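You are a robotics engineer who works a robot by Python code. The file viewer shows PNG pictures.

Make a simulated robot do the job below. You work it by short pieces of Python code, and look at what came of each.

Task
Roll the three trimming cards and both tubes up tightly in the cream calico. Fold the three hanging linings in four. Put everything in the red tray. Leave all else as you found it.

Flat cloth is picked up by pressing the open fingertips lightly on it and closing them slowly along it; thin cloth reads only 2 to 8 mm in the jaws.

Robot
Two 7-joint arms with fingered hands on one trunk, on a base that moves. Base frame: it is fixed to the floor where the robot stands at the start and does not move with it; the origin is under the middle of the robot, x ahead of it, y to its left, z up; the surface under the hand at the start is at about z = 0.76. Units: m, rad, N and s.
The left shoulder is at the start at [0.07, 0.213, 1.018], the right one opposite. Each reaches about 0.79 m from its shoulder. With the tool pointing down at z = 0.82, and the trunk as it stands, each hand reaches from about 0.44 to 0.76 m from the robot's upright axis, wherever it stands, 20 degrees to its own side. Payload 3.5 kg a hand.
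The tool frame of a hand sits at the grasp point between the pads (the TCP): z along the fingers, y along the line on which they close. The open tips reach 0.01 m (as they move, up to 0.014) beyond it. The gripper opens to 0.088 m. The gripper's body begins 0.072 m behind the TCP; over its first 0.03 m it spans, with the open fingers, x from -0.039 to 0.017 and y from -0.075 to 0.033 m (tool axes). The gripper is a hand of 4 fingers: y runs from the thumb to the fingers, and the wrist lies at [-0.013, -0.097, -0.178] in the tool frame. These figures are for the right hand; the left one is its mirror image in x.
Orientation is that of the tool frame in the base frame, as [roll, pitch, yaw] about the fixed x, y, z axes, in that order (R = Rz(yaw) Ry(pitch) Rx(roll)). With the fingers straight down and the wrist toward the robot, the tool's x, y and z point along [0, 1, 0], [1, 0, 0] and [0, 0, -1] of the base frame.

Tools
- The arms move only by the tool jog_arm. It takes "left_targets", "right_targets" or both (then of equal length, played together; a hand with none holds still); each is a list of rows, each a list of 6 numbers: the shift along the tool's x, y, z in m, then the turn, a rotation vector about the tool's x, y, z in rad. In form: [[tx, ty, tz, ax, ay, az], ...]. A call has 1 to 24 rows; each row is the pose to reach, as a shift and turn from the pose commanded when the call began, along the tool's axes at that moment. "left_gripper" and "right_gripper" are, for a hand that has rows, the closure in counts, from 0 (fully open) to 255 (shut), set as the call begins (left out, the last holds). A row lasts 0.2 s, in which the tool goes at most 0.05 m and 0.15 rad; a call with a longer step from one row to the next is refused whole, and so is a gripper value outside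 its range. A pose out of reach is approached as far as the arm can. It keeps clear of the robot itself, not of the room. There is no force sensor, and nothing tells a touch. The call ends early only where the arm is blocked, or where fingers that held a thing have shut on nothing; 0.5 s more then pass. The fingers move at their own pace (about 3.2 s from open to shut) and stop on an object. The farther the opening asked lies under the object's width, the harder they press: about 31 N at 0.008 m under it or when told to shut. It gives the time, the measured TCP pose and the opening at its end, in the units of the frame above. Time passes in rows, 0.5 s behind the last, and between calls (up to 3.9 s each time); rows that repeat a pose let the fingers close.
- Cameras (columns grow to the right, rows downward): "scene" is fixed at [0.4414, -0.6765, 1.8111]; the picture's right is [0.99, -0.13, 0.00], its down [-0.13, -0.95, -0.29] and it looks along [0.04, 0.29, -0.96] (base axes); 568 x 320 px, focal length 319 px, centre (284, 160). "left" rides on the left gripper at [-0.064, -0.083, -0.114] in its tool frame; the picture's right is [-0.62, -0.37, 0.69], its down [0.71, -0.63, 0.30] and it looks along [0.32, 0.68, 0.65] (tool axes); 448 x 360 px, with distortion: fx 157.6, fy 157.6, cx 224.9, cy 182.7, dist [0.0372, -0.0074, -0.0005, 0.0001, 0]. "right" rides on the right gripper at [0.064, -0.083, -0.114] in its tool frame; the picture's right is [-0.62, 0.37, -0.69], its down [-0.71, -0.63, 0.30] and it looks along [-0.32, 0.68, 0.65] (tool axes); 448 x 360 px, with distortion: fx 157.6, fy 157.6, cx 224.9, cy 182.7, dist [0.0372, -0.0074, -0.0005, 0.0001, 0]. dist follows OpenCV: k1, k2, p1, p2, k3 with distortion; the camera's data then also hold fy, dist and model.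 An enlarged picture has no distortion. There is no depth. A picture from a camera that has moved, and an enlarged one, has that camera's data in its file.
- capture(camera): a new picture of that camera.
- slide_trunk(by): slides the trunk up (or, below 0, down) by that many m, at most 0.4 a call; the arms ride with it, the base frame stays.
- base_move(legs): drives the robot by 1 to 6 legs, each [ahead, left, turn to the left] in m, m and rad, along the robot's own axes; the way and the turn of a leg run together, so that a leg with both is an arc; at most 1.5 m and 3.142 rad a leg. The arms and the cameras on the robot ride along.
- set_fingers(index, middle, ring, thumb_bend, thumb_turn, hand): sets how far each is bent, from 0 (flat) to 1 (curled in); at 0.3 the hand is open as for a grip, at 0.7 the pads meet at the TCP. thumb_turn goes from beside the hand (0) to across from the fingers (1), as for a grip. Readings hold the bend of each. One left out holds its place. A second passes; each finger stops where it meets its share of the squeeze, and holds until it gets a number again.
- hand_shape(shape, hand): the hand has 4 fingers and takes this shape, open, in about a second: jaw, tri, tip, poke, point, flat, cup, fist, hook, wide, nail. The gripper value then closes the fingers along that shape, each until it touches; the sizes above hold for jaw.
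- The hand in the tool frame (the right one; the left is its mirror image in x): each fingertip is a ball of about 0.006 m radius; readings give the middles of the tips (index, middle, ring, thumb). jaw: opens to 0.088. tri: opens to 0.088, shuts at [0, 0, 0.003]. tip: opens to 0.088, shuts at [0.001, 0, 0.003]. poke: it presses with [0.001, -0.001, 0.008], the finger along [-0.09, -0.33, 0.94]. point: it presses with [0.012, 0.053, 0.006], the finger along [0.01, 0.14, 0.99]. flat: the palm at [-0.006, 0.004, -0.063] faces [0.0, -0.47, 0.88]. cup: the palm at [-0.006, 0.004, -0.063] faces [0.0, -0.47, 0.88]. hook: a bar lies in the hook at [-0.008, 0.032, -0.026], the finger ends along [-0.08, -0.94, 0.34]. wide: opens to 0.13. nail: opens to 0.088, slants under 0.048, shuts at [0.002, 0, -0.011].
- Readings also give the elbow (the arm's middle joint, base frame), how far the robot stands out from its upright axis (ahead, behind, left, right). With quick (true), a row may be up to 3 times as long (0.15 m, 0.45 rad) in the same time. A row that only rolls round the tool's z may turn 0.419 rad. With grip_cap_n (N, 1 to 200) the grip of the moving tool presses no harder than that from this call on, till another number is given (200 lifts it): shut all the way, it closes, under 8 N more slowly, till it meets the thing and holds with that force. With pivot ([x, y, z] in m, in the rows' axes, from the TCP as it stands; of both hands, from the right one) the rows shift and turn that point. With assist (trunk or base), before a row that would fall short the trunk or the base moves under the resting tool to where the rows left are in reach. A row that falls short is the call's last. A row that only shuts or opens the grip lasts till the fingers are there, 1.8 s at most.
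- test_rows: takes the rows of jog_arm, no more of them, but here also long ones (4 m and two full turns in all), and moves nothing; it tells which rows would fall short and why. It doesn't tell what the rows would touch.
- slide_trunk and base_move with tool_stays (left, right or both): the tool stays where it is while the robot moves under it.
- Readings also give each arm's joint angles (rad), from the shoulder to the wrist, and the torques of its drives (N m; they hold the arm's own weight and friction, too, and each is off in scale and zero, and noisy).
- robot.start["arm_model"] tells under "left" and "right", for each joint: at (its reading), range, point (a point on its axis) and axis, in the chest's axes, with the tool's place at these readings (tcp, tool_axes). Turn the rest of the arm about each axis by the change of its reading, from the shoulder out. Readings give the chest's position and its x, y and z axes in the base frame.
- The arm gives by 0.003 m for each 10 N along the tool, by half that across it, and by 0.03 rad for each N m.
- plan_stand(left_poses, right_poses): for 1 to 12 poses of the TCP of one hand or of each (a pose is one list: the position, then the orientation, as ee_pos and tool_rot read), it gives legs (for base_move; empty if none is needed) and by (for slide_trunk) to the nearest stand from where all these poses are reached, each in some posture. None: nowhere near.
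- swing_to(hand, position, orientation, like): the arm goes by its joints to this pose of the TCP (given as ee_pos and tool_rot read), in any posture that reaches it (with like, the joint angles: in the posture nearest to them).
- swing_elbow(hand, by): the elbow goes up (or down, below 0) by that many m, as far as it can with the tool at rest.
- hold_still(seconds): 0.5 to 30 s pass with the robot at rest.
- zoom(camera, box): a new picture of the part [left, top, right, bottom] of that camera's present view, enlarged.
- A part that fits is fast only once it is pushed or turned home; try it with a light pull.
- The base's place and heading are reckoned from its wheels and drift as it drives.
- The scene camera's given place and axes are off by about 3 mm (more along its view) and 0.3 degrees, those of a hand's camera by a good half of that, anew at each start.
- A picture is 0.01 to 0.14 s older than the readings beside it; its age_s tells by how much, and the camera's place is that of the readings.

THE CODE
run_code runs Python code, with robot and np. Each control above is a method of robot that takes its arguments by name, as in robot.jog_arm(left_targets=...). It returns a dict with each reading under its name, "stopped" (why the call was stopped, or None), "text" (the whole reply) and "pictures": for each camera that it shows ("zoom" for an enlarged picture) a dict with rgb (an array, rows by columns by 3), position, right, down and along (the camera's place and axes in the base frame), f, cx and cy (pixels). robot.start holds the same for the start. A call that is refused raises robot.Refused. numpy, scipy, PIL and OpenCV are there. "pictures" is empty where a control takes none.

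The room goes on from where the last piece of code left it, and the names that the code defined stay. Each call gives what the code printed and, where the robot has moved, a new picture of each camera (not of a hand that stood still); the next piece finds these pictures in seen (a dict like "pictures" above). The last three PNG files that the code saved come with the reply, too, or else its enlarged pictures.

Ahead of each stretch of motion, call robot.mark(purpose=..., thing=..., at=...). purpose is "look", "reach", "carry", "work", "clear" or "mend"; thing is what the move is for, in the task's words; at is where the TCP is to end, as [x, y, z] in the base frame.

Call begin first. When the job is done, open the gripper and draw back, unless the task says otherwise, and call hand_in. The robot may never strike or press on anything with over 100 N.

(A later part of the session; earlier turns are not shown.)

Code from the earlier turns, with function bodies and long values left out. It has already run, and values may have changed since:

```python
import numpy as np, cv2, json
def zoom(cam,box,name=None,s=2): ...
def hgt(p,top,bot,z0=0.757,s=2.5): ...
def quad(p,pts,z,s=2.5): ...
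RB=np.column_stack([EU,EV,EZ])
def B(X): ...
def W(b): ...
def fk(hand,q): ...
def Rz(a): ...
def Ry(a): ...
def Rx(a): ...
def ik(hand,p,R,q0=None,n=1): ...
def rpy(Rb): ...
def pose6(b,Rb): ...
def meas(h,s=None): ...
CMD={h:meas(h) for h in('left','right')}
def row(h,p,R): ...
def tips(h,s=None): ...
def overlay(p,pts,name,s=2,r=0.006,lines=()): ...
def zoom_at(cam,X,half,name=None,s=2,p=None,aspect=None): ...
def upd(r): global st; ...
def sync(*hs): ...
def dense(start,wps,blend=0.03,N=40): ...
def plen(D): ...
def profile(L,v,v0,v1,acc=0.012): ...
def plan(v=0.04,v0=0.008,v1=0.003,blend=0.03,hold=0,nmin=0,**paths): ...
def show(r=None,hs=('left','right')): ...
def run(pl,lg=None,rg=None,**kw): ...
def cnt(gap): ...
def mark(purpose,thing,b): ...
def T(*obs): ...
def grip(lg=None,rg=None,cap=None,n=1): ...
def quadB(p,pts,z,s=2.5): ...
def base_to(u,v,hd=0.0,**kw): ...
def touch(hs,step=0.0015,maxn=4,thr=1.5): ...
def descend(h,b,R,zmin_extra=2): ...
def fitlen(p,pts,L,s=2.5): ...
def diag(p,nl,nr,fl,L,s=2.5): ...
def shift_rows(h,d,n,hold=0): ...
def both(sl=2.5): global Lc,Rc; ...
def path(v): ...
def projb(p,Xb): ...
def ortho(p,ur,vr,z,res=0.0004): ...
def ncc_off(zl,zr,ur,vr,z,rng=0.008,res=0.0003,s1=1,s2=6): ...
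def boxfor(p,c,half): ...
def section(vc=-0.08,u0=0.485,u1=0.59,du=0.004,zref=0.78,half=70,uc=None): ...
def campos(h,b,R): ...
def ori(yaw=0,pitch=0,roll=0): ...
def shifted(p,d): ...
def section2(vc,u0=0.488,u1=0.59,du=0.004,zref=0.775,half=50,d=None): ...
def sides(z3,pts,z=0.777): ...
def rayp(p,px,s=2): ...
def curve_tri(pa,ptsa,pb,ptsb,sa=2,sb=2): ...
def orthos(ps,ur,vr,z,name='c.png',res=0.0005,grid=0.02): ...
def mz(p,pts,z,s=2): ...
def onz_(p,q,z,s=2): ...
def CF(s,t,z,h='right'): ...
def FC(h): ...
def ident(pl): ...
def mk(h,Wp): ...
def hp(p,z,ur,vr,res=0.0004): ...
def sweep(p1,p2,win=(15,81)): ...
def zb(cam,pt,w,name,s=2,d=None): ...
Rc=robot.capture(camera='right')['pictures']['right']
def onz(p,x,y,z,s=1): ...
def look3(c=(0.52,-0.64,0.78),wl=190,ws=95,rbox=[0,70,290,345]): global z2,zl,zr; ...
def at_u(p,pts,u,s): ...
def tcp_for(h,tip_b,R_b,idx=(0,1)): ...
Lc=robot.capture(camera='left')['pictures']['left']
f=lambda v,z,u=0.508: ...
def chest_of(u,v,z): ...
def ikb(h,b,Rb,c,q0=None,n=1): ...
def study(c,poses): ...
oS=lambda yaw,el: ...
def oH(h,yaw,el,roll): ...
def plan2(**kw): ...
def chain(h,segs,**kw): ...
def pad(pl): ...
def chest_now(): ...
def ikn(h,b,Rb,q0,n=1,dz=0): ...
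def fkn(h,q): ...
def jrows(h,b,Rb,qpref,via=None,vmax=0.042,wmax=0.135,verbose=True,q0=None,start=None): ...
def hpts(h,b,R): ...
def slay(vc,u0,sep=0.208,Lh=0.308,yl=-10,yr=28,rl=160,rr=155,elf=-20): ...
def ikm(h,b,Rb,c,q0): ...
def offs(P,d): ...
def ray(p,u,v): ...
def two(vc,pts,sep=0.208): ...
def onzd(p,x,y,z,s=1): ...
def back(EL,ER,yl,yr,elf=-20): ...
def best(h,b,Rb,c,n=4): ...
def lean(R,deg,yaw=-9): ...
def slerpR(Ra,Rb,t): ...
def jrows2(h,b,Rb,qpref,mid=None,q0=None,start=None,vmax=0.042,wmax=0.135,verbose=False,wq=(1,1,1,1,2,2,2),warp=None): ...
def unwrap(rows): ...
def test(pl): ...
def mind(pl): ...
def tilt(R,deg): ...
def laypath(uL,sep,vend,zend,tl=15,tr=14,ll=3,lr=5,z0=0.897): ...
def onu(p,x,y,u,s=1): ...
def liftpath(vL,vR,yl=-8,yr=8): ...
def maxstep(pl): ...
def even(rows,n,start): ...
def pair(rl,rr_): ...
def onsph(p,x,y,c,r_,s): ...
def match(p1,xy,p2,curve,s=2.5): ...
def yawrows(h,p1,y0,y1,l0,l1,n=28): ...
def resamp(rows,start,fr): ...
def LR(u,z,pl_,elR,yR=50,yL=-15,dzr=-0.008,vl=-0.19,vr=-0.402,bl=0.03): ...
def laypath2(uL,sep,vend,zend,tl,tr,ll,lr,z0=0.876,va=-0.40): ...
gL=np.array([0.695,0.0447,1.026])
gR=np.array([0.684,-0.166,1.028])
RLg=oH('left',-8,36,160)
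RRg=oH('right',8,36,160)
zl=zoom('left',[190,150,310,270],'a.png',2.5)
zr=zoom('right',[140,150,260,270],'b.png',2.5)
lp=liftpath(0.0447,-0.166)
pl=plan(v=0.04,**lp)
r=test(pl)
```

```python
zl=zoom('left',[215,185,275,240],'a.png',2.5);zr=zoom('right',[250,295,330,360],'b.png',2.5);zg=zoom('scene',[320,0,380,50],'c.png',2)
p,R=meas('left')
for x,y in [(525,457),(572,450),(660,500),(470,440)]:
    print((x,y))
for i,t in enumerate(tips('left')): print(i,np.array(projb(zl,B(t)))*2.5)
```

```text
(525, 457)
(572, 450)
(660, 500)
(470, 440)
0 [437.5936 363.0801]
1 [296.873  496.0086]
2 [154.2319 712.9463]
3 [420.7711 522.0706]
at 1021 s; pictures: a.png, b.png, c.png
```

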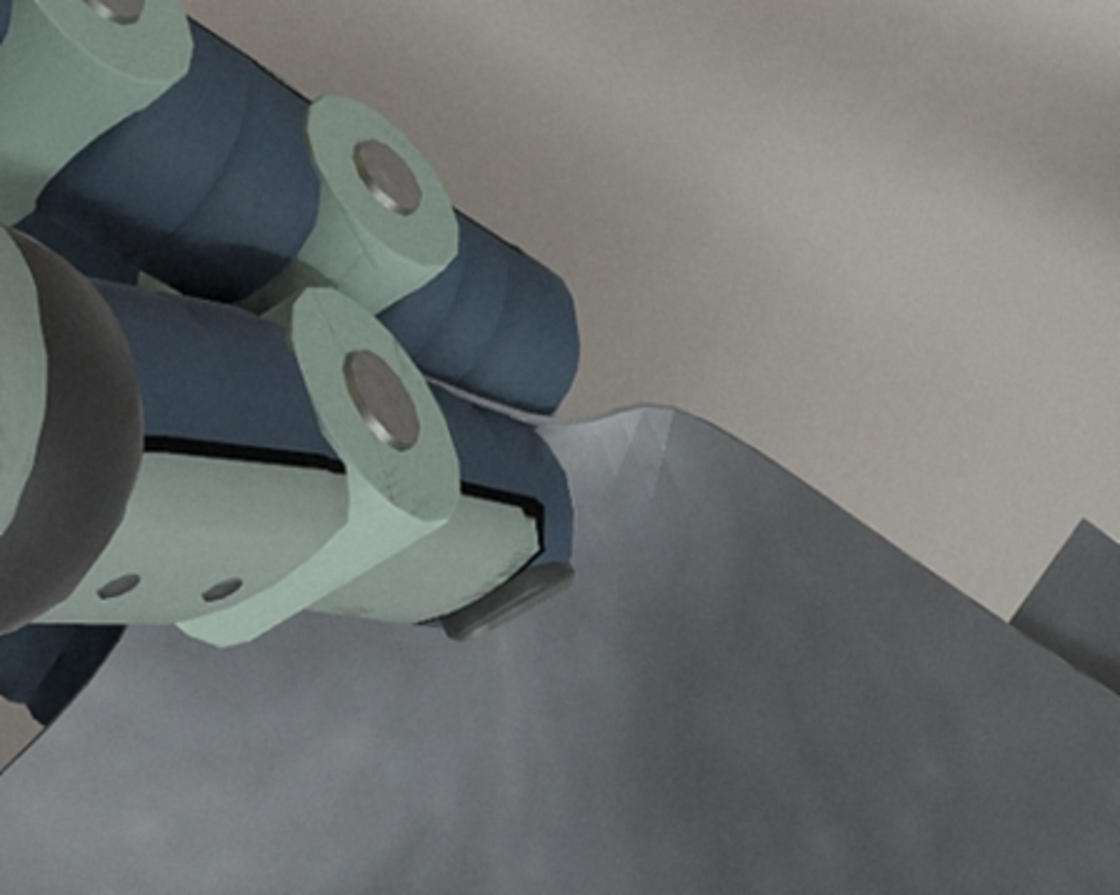

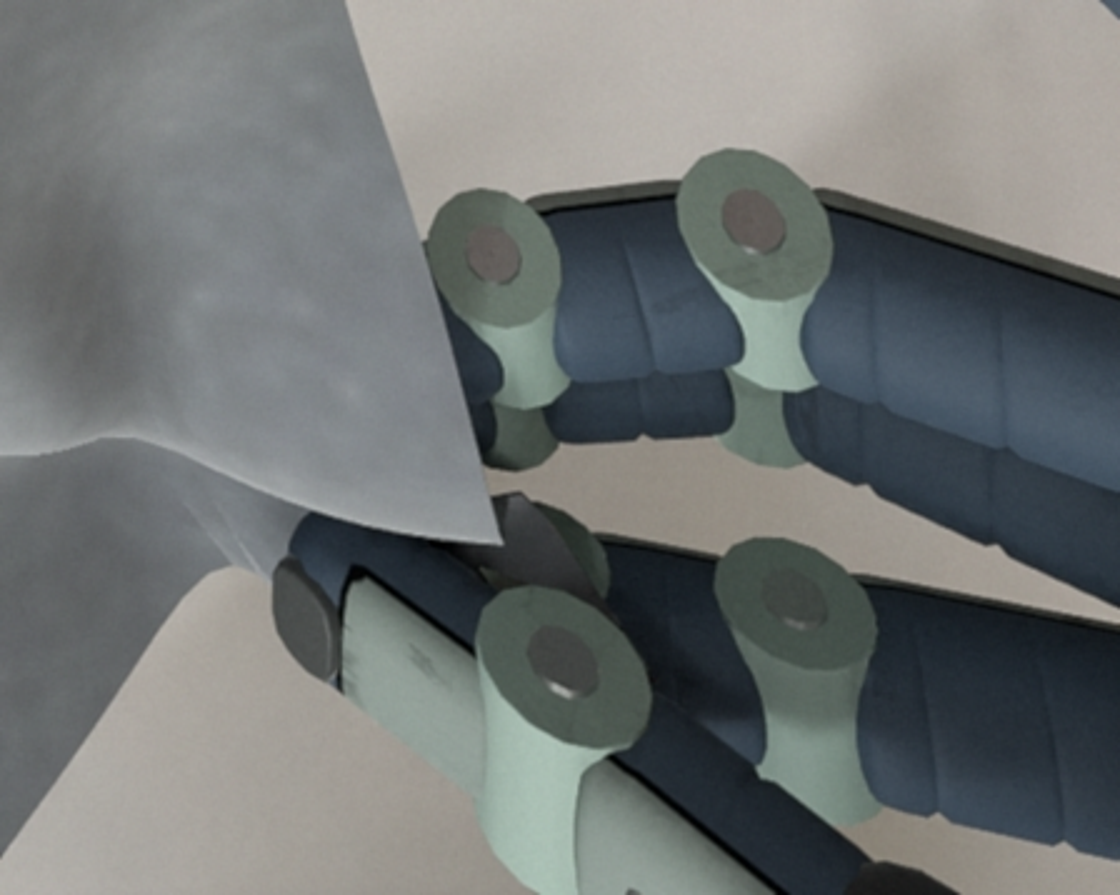

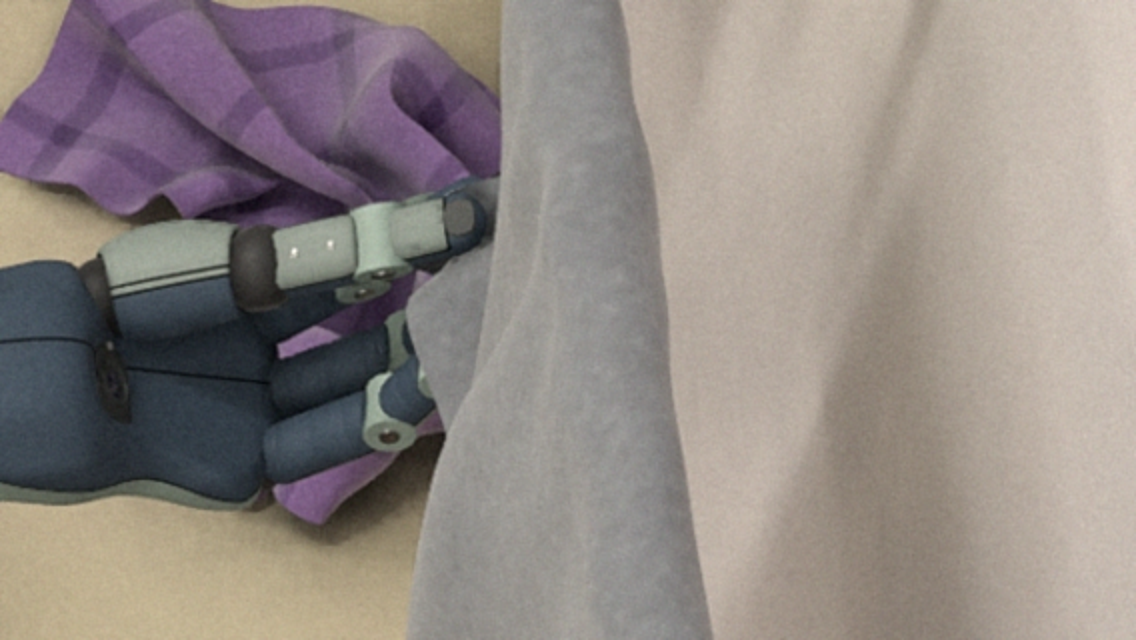

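```python
lp=liftpath(0.0447,-0.166)
for h in lp: lp[h][-1]=((0.475,lp[h][-1][0][1],1.405),lp[h][-1][1])
pl=plan(v=0.036,**lp);r=test(pl)
if 'every row' in r['text']:
    mark('carry','grey lining',(0.475,-0.166,1.405))
    run(pl);both();zg=zoom('scene',[230,0,400,130],'c.png',2)
```

```text
16 rows: every row is in reach
left B [0.4754 0.045  1.4054] err mm [0.4 0.3 0.4] rot [-0.1 -0.   0. ] gap 0.0 q [ 1.71  0.08  2.57  1.6  -0.53  1.69 -0.24]
right B [ 0.4756 -0.1664  1.4054] err mm [ 0.6 -0.4  0.4] rot [-0.1 -0.2 -0.2] gap 0.0 q [ 1.72  0.06  2.58  1.59 -0.28  1.69 -0.  ]
t 1024.3 chest [-0.0806, -0.0649, 1.0382] stopped None
at 1025 s; pictures: scene, right, left, a.png, b.png, c.png
```

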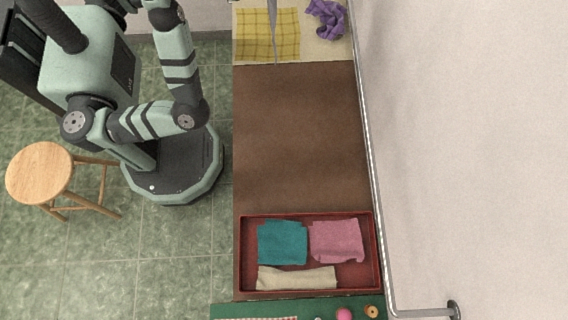

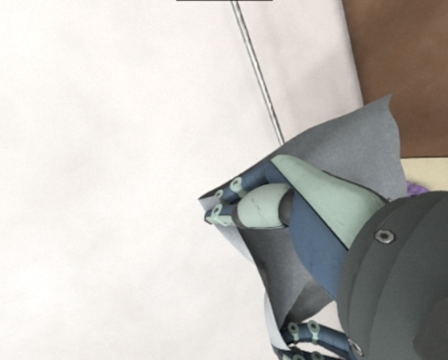

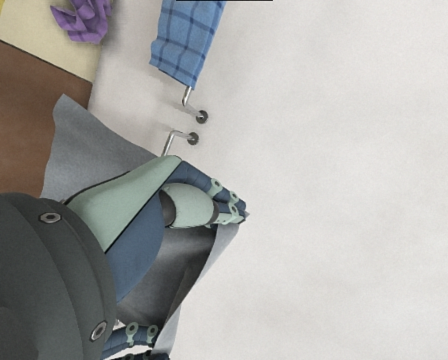

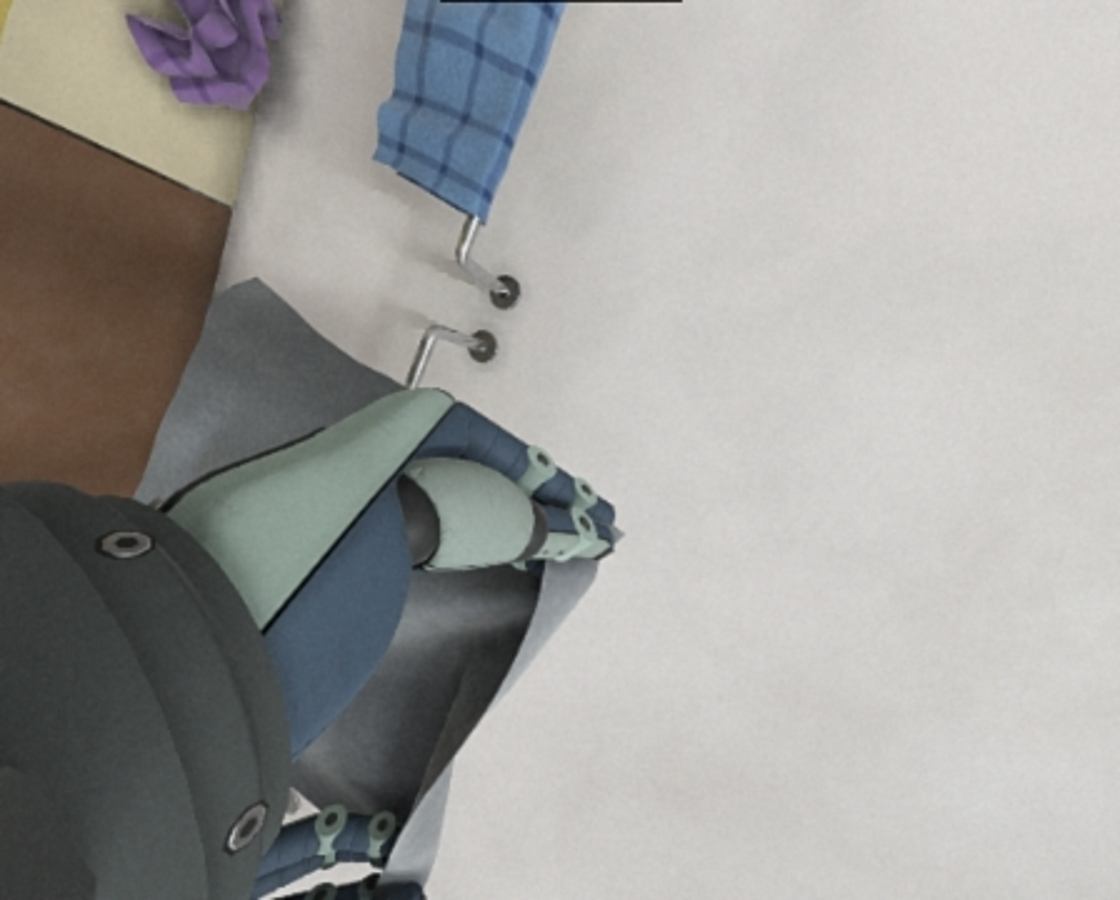

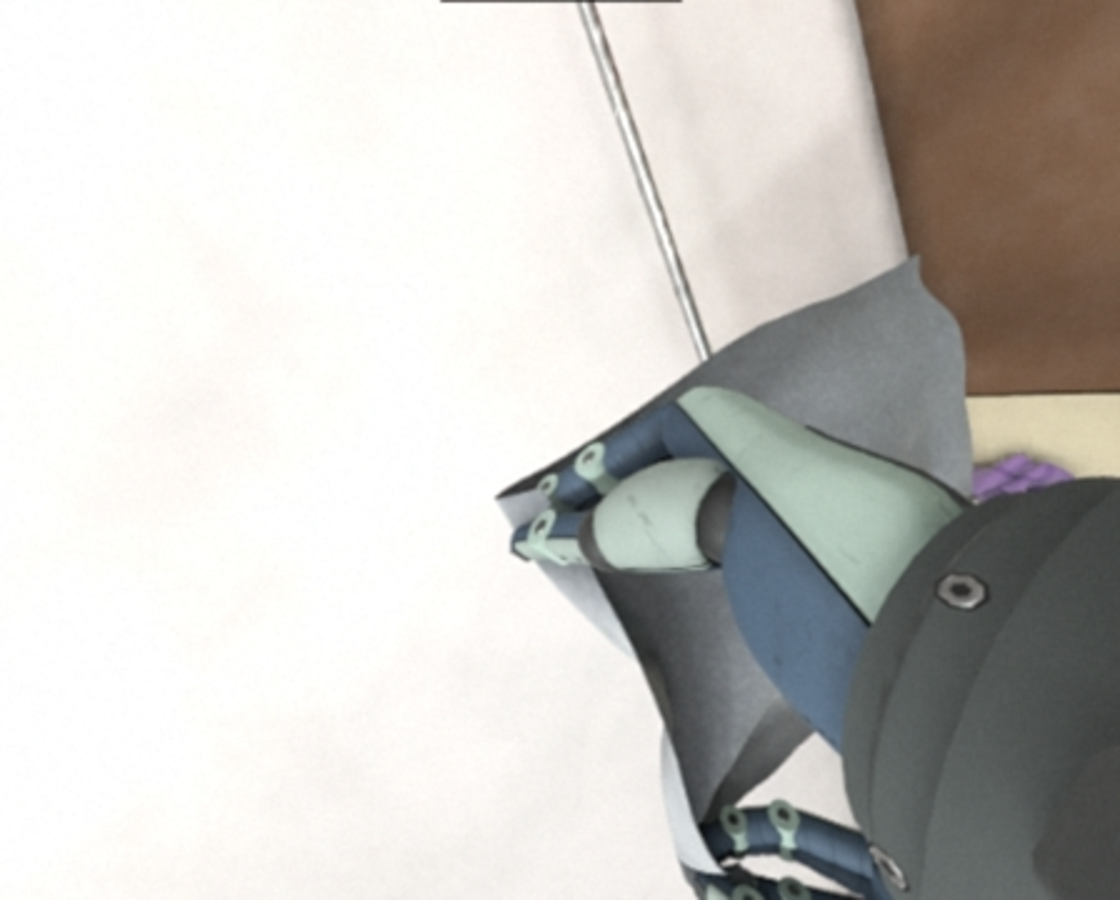

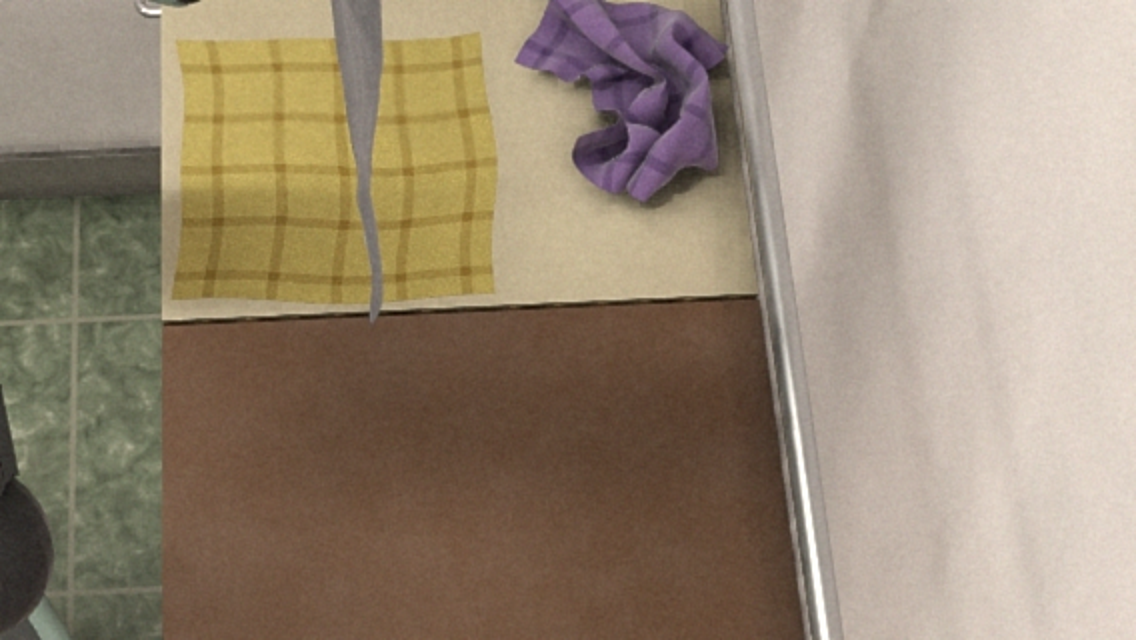

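```python
mark('carry','grey lining',(0.475,-0.42,1.09))
r=base_to(-0.076,-0.32)
vc=-0.315;SEP=0.2115
pl=plan(v=0.042,**two(vc,[(0.472,1.09,25)],sep=SEP));r=test(pl)
if 'every row' in r['text']:
    run(pl);both();zg=zoom('scene',[215,70,375,215],'c.png',2)
```

```text
base [-0.0763 -0.3173  0.    ] 0.08715452090108512
left B [ 0.4793 -0.2007  1.4051] err mm [0. 0. 0.] rot [0. 0. 0.] gap 0.0 q [ 1.71  0.08  2.57  1.6  -0.53  1.69 -0.24]
right B [ 0.4791 -0.4127  1.405 ] err mm [0. 0. 0.] rot [0. 0. 0.] gap 0.0 q [ 1.71  0.06  2.58  1.6  -0.28  1.69 -0.  ]
t 1027.5 chest [-0.0979, -0.3086, 1.0383] stopped None
12 rows: every row is in reach
left B [ 0.4714 -0.2082  1.0901] err mm [-0.6  1.1  0.1] rot [-0.2  0.1 -0.1] gap 0.0 q [ 1.44  0.57  1.78  2.22 -0.5   1.85  0.6 ]
right B [ 0.4721 -0.4199  1.0898] err mm [ 0.1  0.8 -0.2] rot [0.  0.3 0.2] gap 0.0 q [ 1.38  0.56  1.87  2.22 -0.39  1.85  0.63]
t 1030.4 chest [-0.0981, -0.3079, 1.0385] stopped None
at 1031 s; pictures: scene, right, left, a.png, b.png, c.png
```

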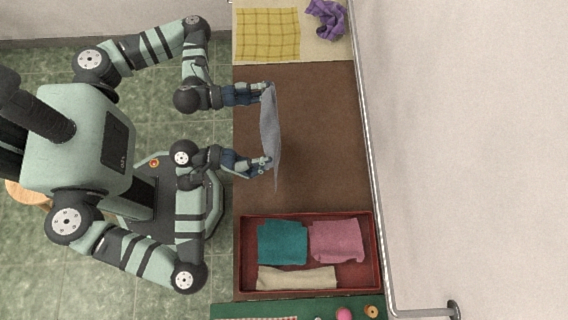

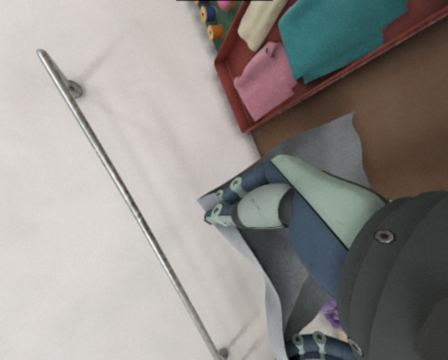

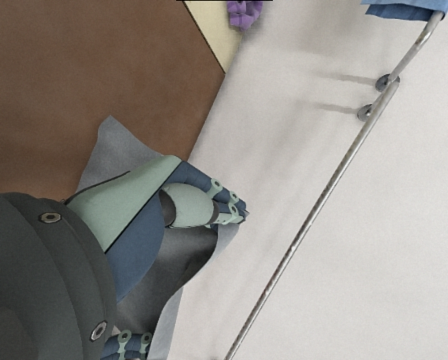

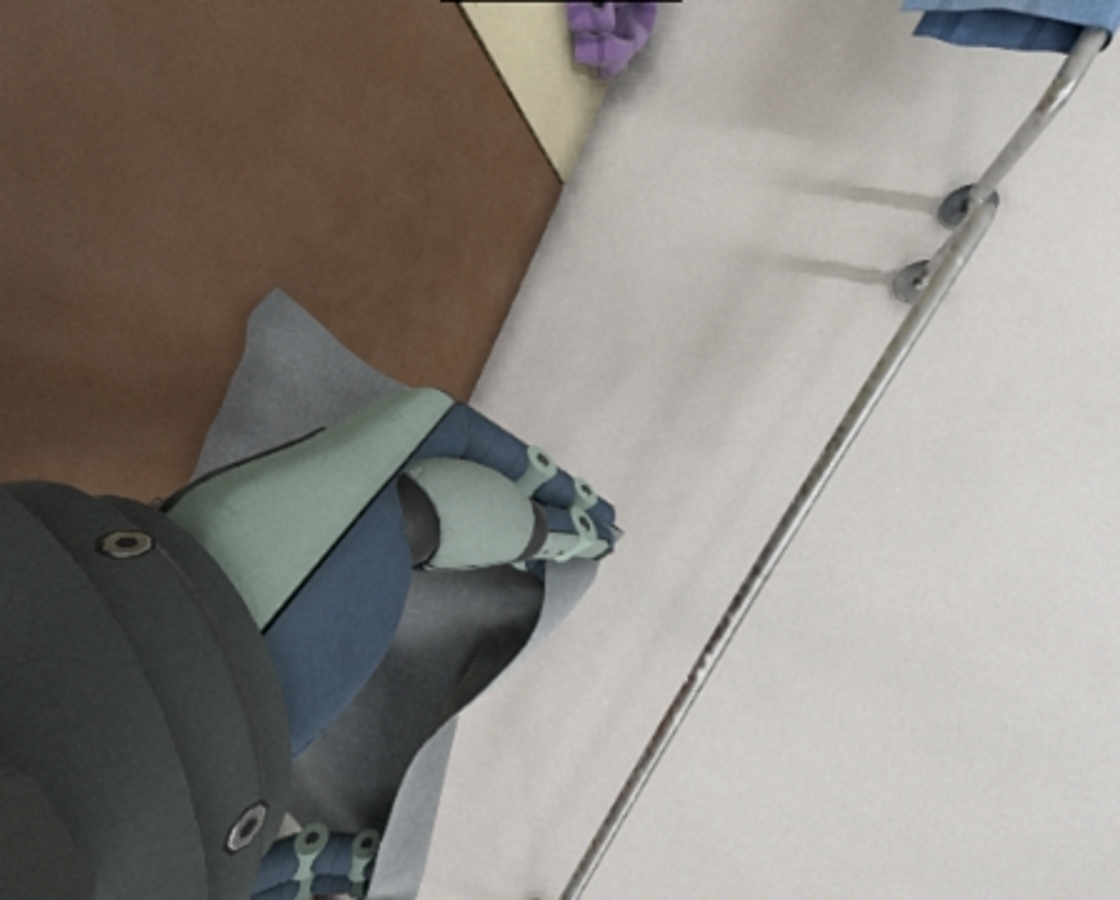

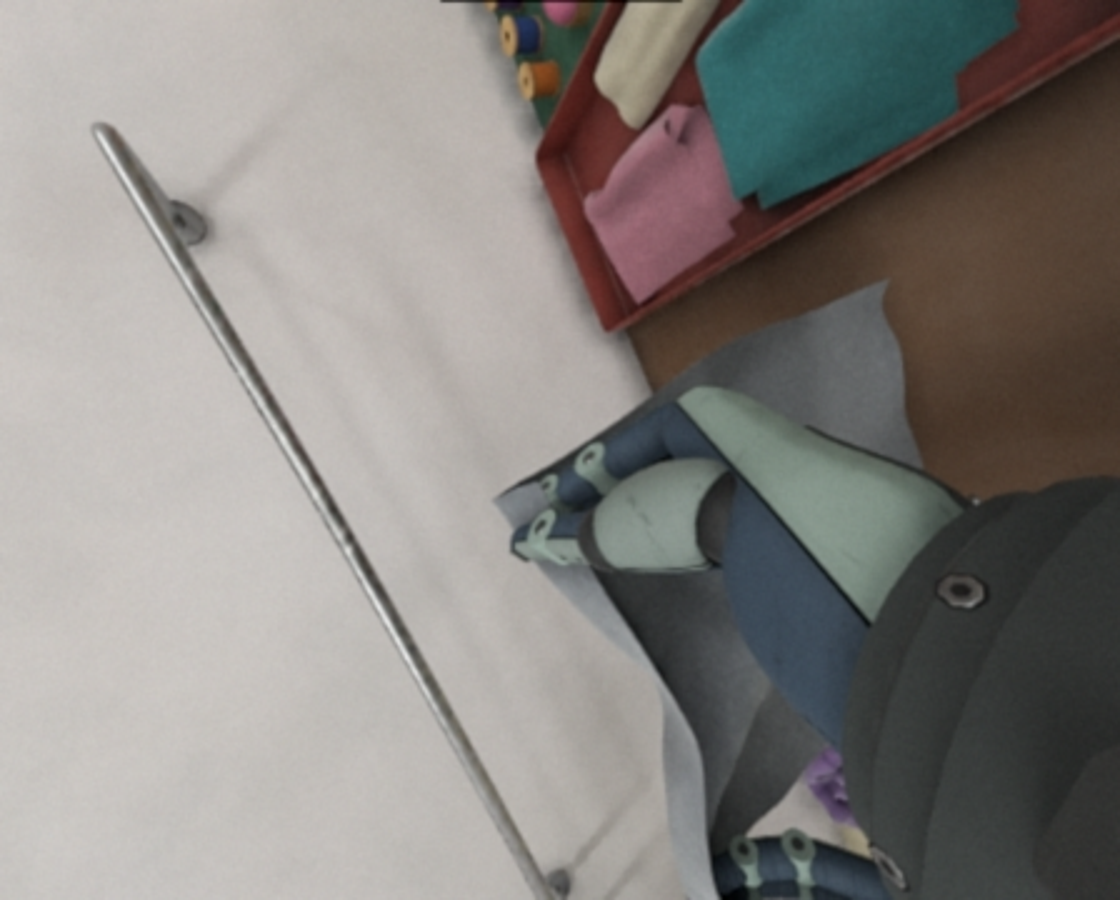

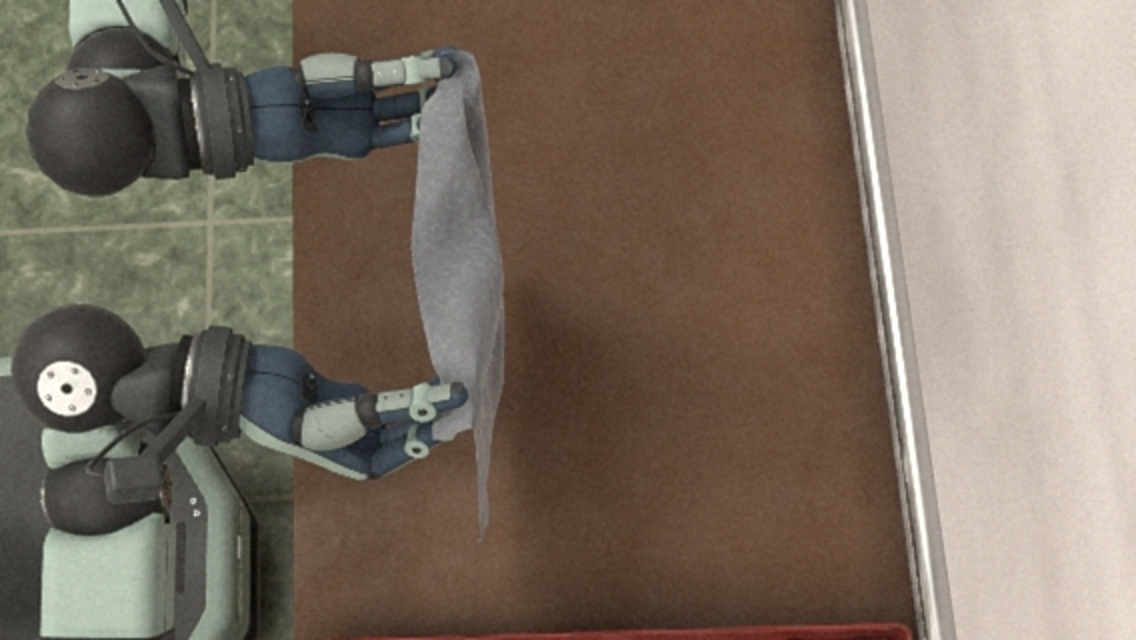

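```python
print(T((zg,482,541,2),(Rc,887,281,2.5)))
for u in (0.47,0.48,0.49,0.50): print(onu(Lc,278,289,u,2.5),onu(Rc,887,281,u,2.5),onu(Lc,195,478,u,2.5),onu(Rc,922,465,u,2.5))
print(onz(zg,503,320,0.81,2),onz(zg,503,320,0.9,2))
```

```text
(array([ 0.4787, -0.4329,  0.7829]), array([0.003, 0.003]))
[ 0.47   -0.182   0.8472] [ 0.47   -0.4369  0.8008] [ 0.47   -0.3198  0.8353] [ 0.47   -0.3181  0.836 ]
[ 0.48   -0.183   0.8271] [ 0.48   -0.4353  0.7774] [ 0.48   -0.3305  0.8144] [ 0.48   -0.3081  0.8151]
[ 0.49  -0.184  0.807] [ 0.49   -0.4338  0.754 ] [ 0.49   -0.3412  0.7934] [ 0.49   -0.2982  0.7942]
[ 0.5    -0.1851  0.7869] [ 0.5    -0.4322  0.7307] [ 0.5    -0.3519  0.7725] [ 0.5    -0.2883  0.7733]
[ 0.503 -0.267  0.81 ] [ 0.502 -0.3    0.9  ]
at 1031 s; pictures: none, as the robot has not moved
```

```python
pl=plan(v=0.028,v0=0.008,**two(vc,[(0.488,1.066,22,0.012),(0.53,1.027,17),(0.678,0.885,0)],sep=SEP));r=test(pl)
if 'every row' in r['text']:
    mark('work','grey lining',(0.678,vc-SEP/2,0.885))
    run(pl);both();zg=zoom('scene',[235,95,375,205],'c.png',2)
```

```text
13 rows: every row is in reach
left B [ 0.6783 -0.208   0.8851] err mm [0.3 1.2 0.1] rot [ 0.1 -0.2  0. ] gap 0.0 q [ 0.96  0.03  2.47  1.15 -0.32  1.21  0.06]
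right B [ 0.6782 -0.4192  0.8851] err mm [0.2 1.5 0.1] rot [-0.2 -0.2 -0.2] gap 0.0 q [ 0.97  0.06  2.44  1.16 -0.26  1.22  0.15]
t 1033.7 chest [-0.0971, -0.308, 1.0387] stopped None
at 1034 s; pictures: scene, right, left, a.png, b.png, c.png
```

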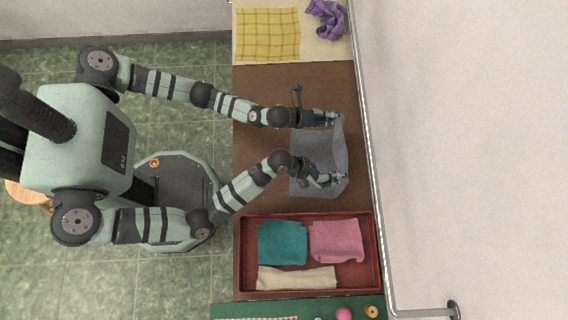

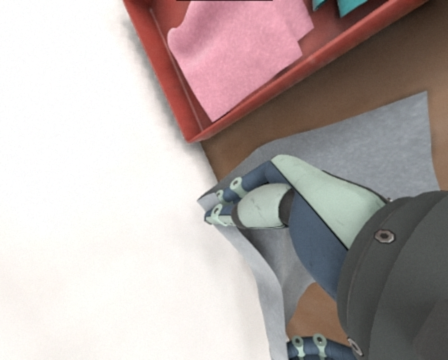

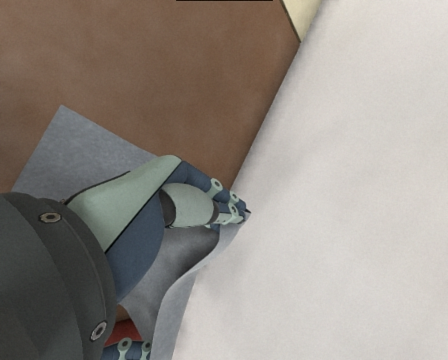

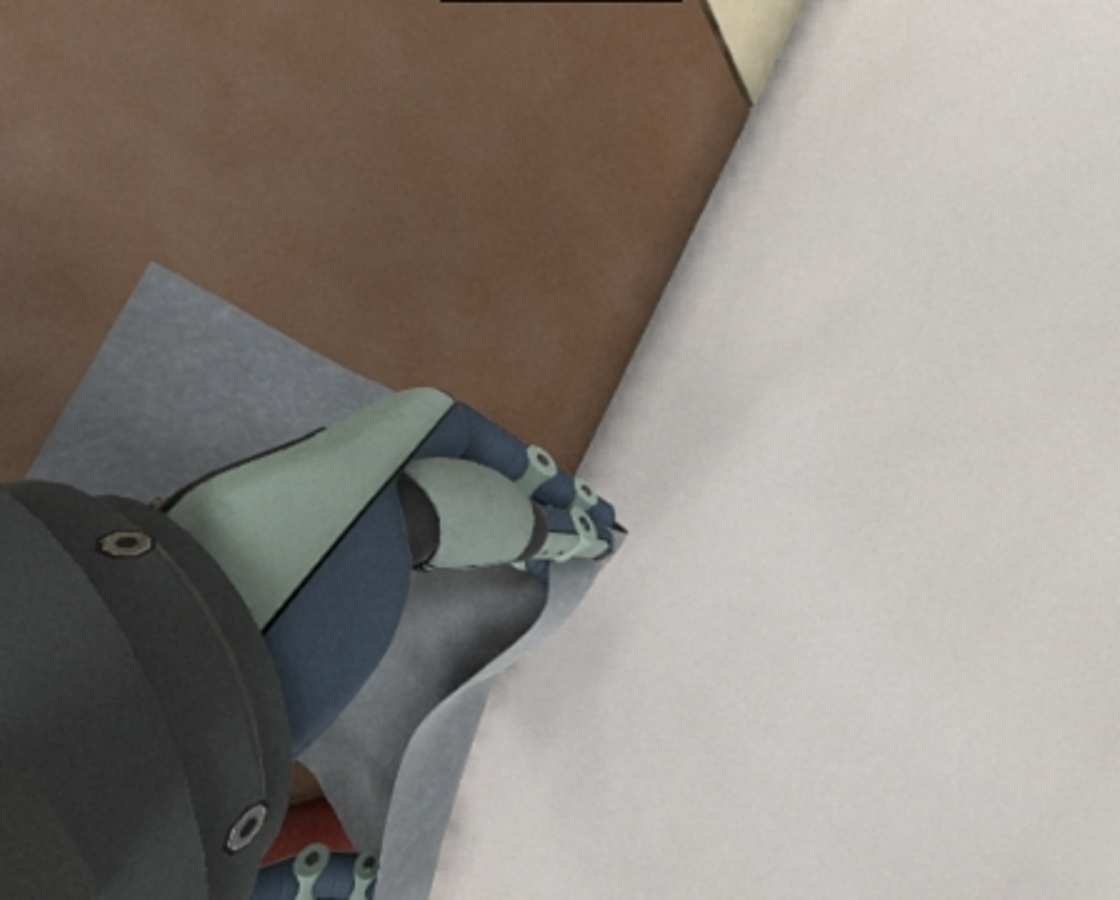

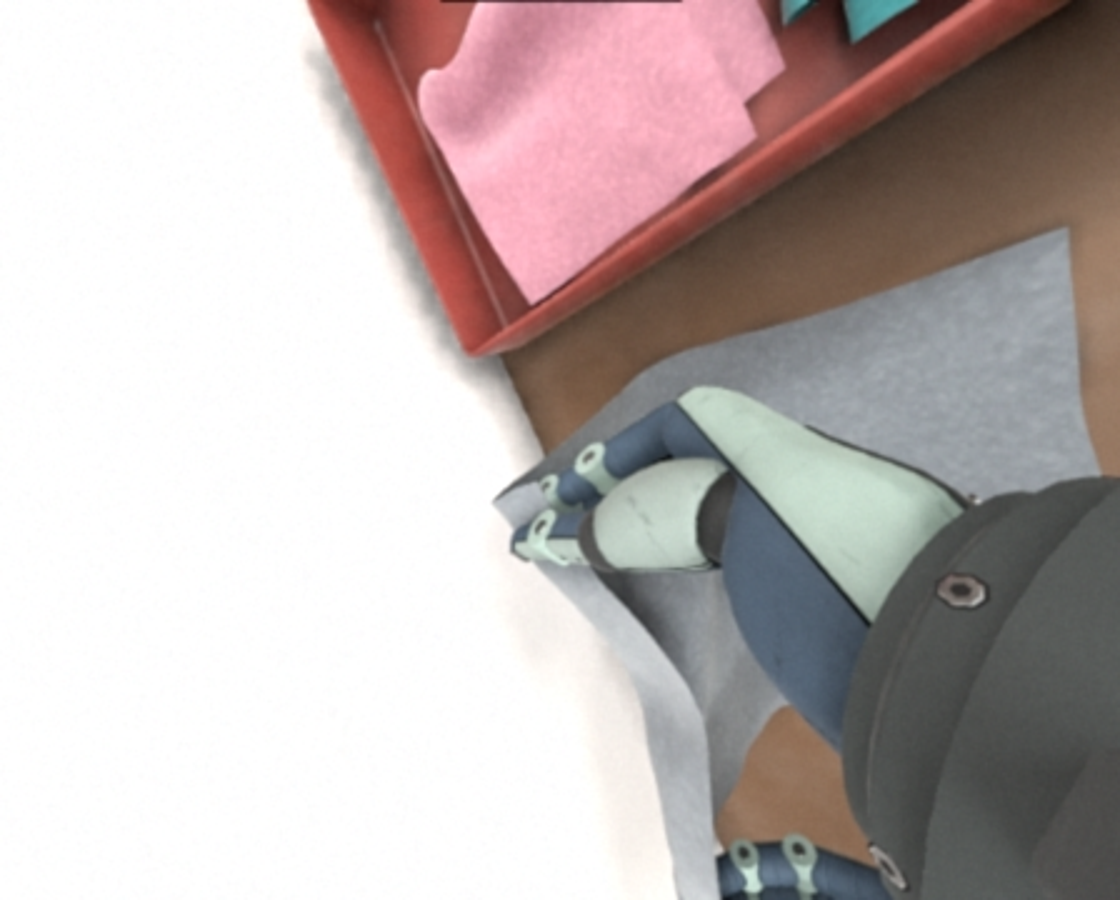

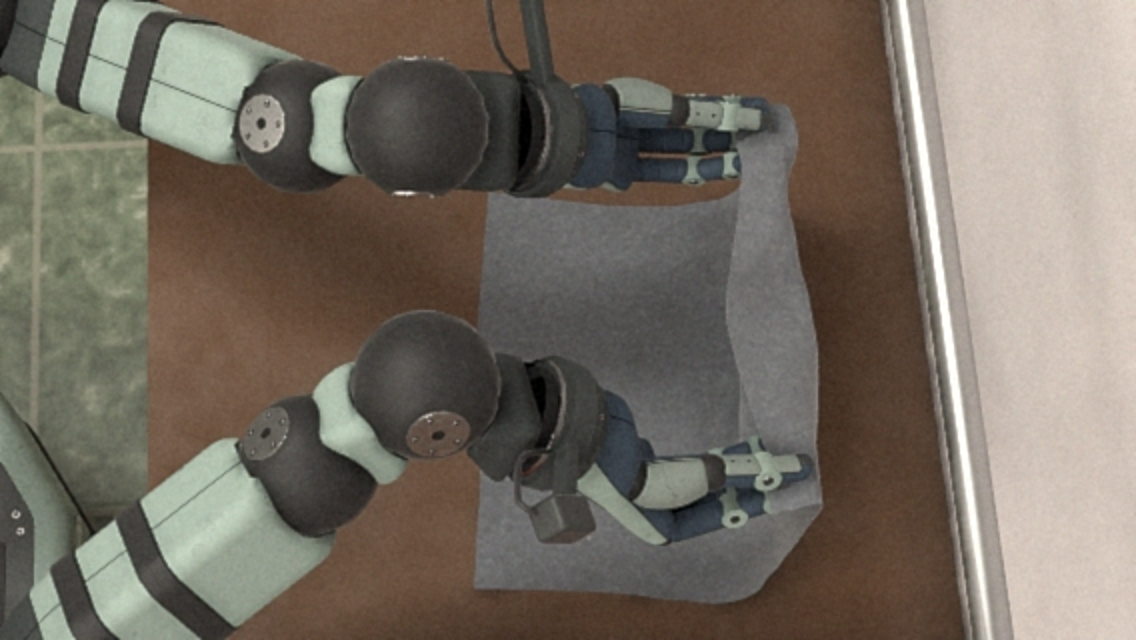

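```python
cl=onzd(Lc,152,261,0.761,2.5);cr=onzd(Rc,1068,227,0.761,2.5);print(cl,cr,'side L',onzd(Lc,390,388,0.761,2.5),'side R',onzd(Rc,700,347,0.761,2.5))
for p in [(487,200),(478,320),(480,470),(475,588),(650,207),(700,602)]: print(p,onz(zg,*p,0.761,2))
print('pinch L',onz(zg,757,112,0.885,2),'R',onz(zg,808,470,0.885,2),'cornerR',onz(zg,772,512,0.885,2),'edge L',onz(zg,780,104,0.88,2),'edge R',onz(zg,822,505,0.88,2),'hem mid',onz(zg,727,300,0.88,2),'front mid',onz(zg,812,300,0.87,2))
```

```text
[ 0.5366 -0.1835  0.761 ] [ 0.514  -0.4402  0.761 ] side L [ 0.6288 -0.197   0.761 ] side R [ 0.6363 -0.4564  0.761 ]
(487, 200) [ 0.543 -0.201  0.761]
(478, 320) [ 0.534 -0.278  0.761]
(480, 470) [ 0.53  -0.37   0.761]
(475, 588) [ 0.524 -0.439  0.761]
(650, 207) [ 0.642 -0.21   0.761]
(700, 602) [ 0.651 -0.454  0.761]
pinch L [ 0.688 -0.208  0.885] R [ 0.695 -0.41   0.885] cornerR [ 0.674 -0.431  0.885] edge L [ 0.702 -0.201  0.88 ] edge R [ 0.701 -0.427  0.88 ] hem mid [ 0.662 -0.314  0.88 ] front mid [ 0.71  -0.312  0.87 ]
at 1034 s; pictures: none, as the robot has not moved
```

```python
EL=np.array([0.581,-0.203,0.789]);ER=np.array([0.559,-0.421,0.789])
P_={}
for h,E,y,du in (('left',EL,-7,0.008),('right',ER,-1,-0.008)):
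    p=B(CMD[h][0])
    P_[h]=[((0.695+du,p[1]-0.004,0.862),oH(h,y,-6,160),0.015),((0.635+du,E[1]-0.004,0.822),oH(h,y,-18,160)),(E,oH(h,y,-27,160))]
    print(h,'knuckle',(E+oH(h,y,-27,160)@np.array([0,0.035,-0.06])).round(3))
pl=plan(v=0.025,v0=0.006,**P_);r=test(pl)
if 'every row' in r['text']:
    mark('work','grey lining',ER)
    run(pl);both();zg=zoom('scene',[235,105,355,205],'c.png',2)
```

```text
left knuckle [ 0.515 -0.183  0.787]
right knuckle [ 0.49  -0.432  0.787]
10 rows: every row is in reach
left B [ 0.5814 -0.2018  0.7887] err mm [ 0.4  1.2 -0.3] rot [-0.1  0.2 -0.1] gap 0.0 q [1.65 0.21 1.33 1.19 1.24 0.35 2.18]
right B [ 0.5589 -0.4202  0.7887] err mm [-0.1  0.8 -0.3] rot [0.2 0.2 0.1] gap 0.0 q [ 0.76  0.07  2.48  1.46 -0.24  1.77  0.11]
t 1038.7 chest [-0.0974, -0.3079, 1.0388] stopped None
at 1039 s; pictures: scene, right, left, a.png, b.png, c.png
```

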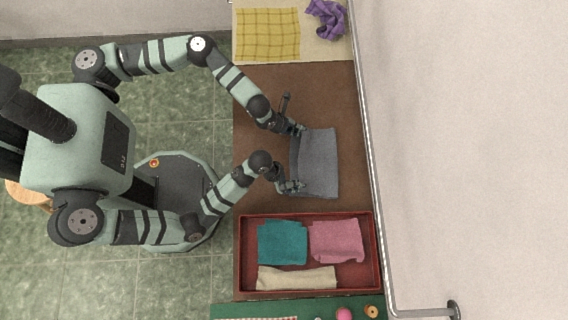

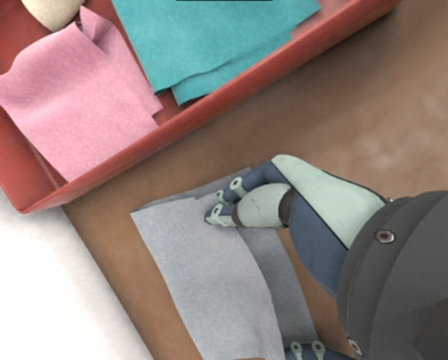

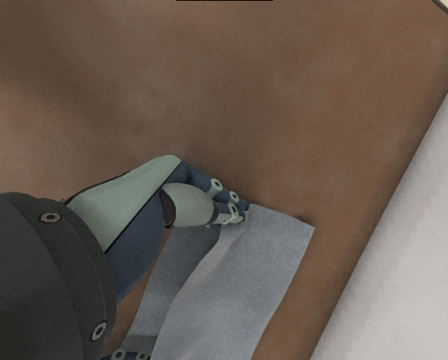

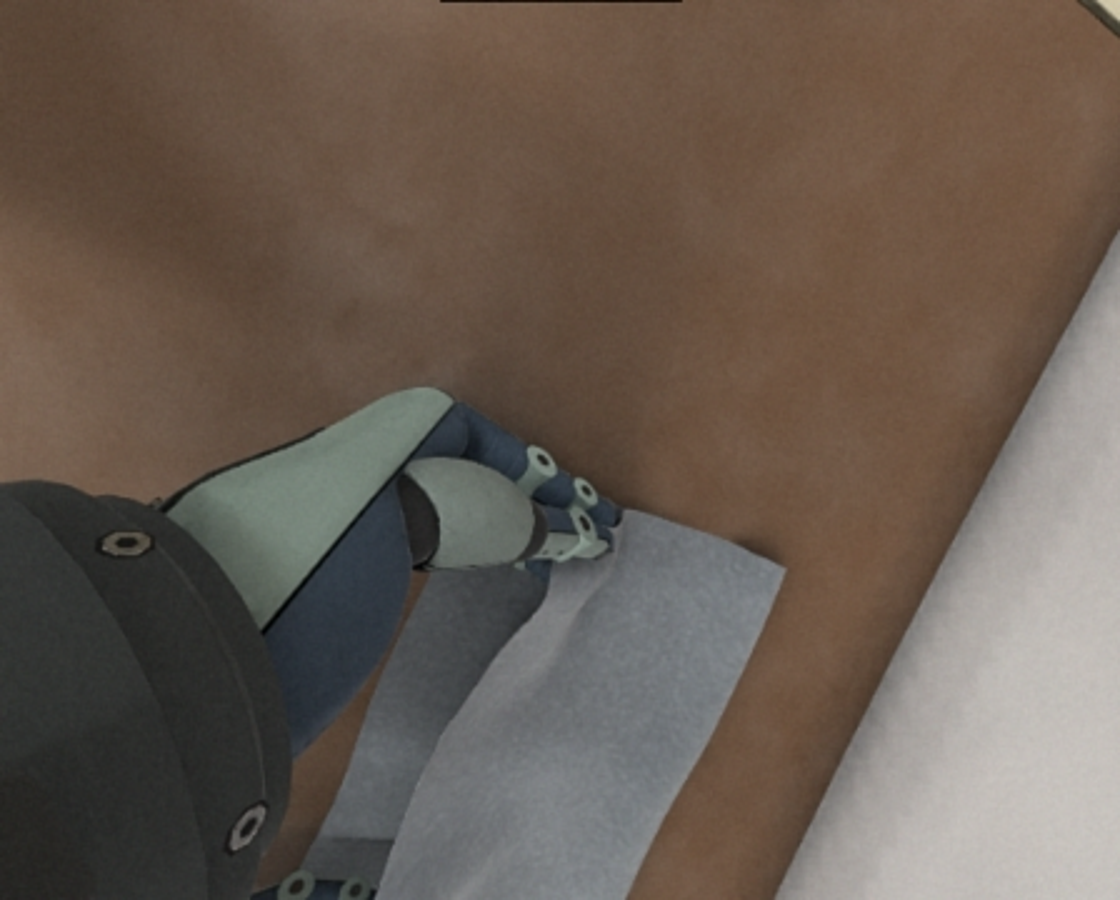

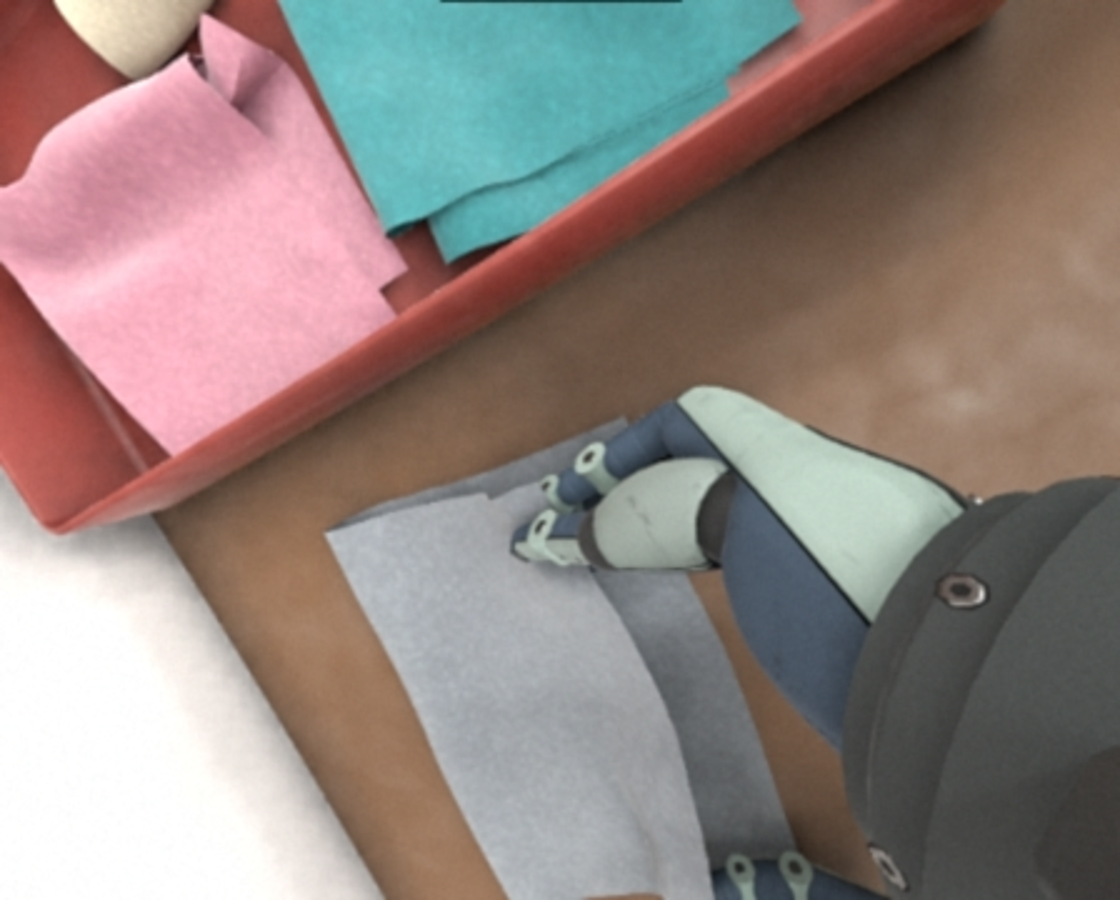

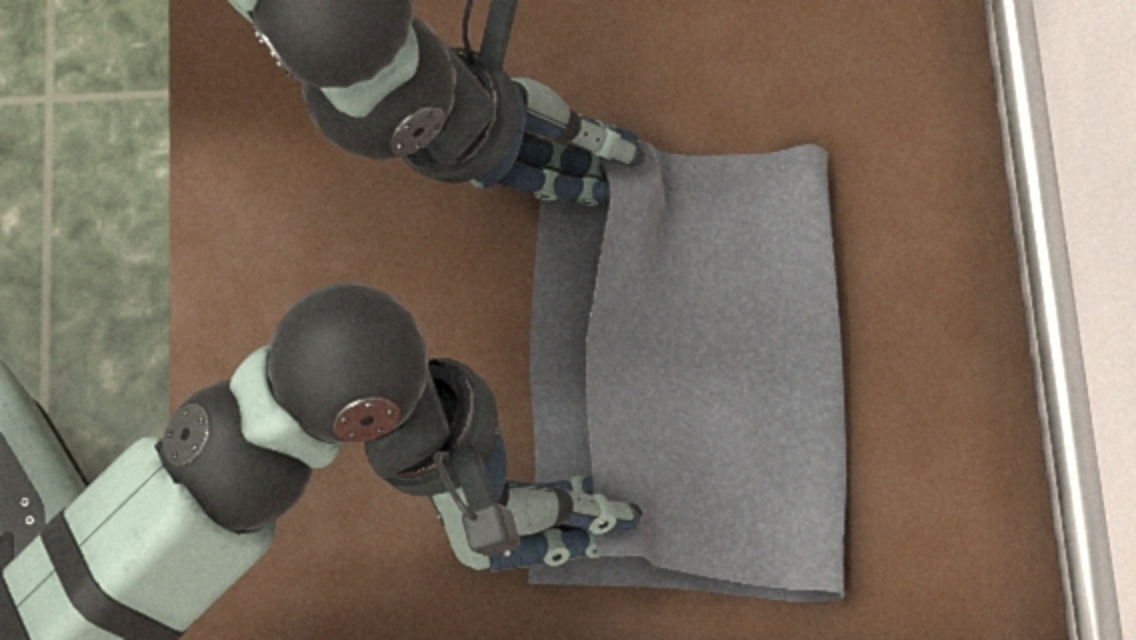

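```python
mark('clear','grey lining',(0.505,-0.43,0.83))
pl={'left':shift_rows('left',np.array([0,0,0]),2,1),'right':shift_rows('right',np.array([0,-0.004,0]),2,1)}
run(pl,lg=cnt(0.018),rg=cnt(0.018))
pL=B(CMD['left'][0]);pR=B(CMD['right'][0]);RLc=RB.T@CMD['left'][1];RRc=RB.T@CMD['right'][1]
pl=plan(v=0.018,v0=0.005,left=[(pL+[-0.027,0.006,0.003],RLc),(pL+[-0.058,0.012,0.035],RLc)],right=[(pR+[-0.027,-0.004,0.003],RRc),(pR+[-0.058,-0.004,0.035],RRc)]);r=test(pl)
if 'every row' in r['text']:
    run(pl);both();zg=zoom('scene',[235,105,355,205],'c.png',2)
```

```text
left B [ 0.5815 -0.2019  0.7888] err mm [ 0.5  1.1 -0.2] rot [-0.1  0.2 -0.1] gap 0.0194 q [1.65 0.21 1.33 1.19 1.24 0.35 2.18]
right B [ 0.5588 -0.4241  0.7892] err mm [-0.2  0.9  0.2] rot [0.1 0.1 0. ] gap 0.0192 q [ 0.75  0.08  2.49  1.47 -0.24  1.77  0.1 ]
t 1039.9 chest [-0.0974, -0.3079, 1.0388] stopped None
6 rows: every row is in reach
left B [ 0.5229 -0.1897  0.8238] err mm [-0.1  1.3 -0.2] rot [ 0.2  0.  -0.2] gap 0.0187 q [1.89 0.3  1.13 1.62 1.23 0.24 2.52]
right B [ 0.5009 -0.4287  0.8235] err mm [-0.1  0.3 -0.5] rot [0.1 0.1 0. ] gap 0.0194 q [ 0.72  0.18  2.41  1.78 -0.32  2.    0.12]
t 1041.5 chest [-0.0979, -0.3077, 1.0383] stopped None
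at 1041 s; pictures: scene, right, left, a.png, b.png, c.png
```

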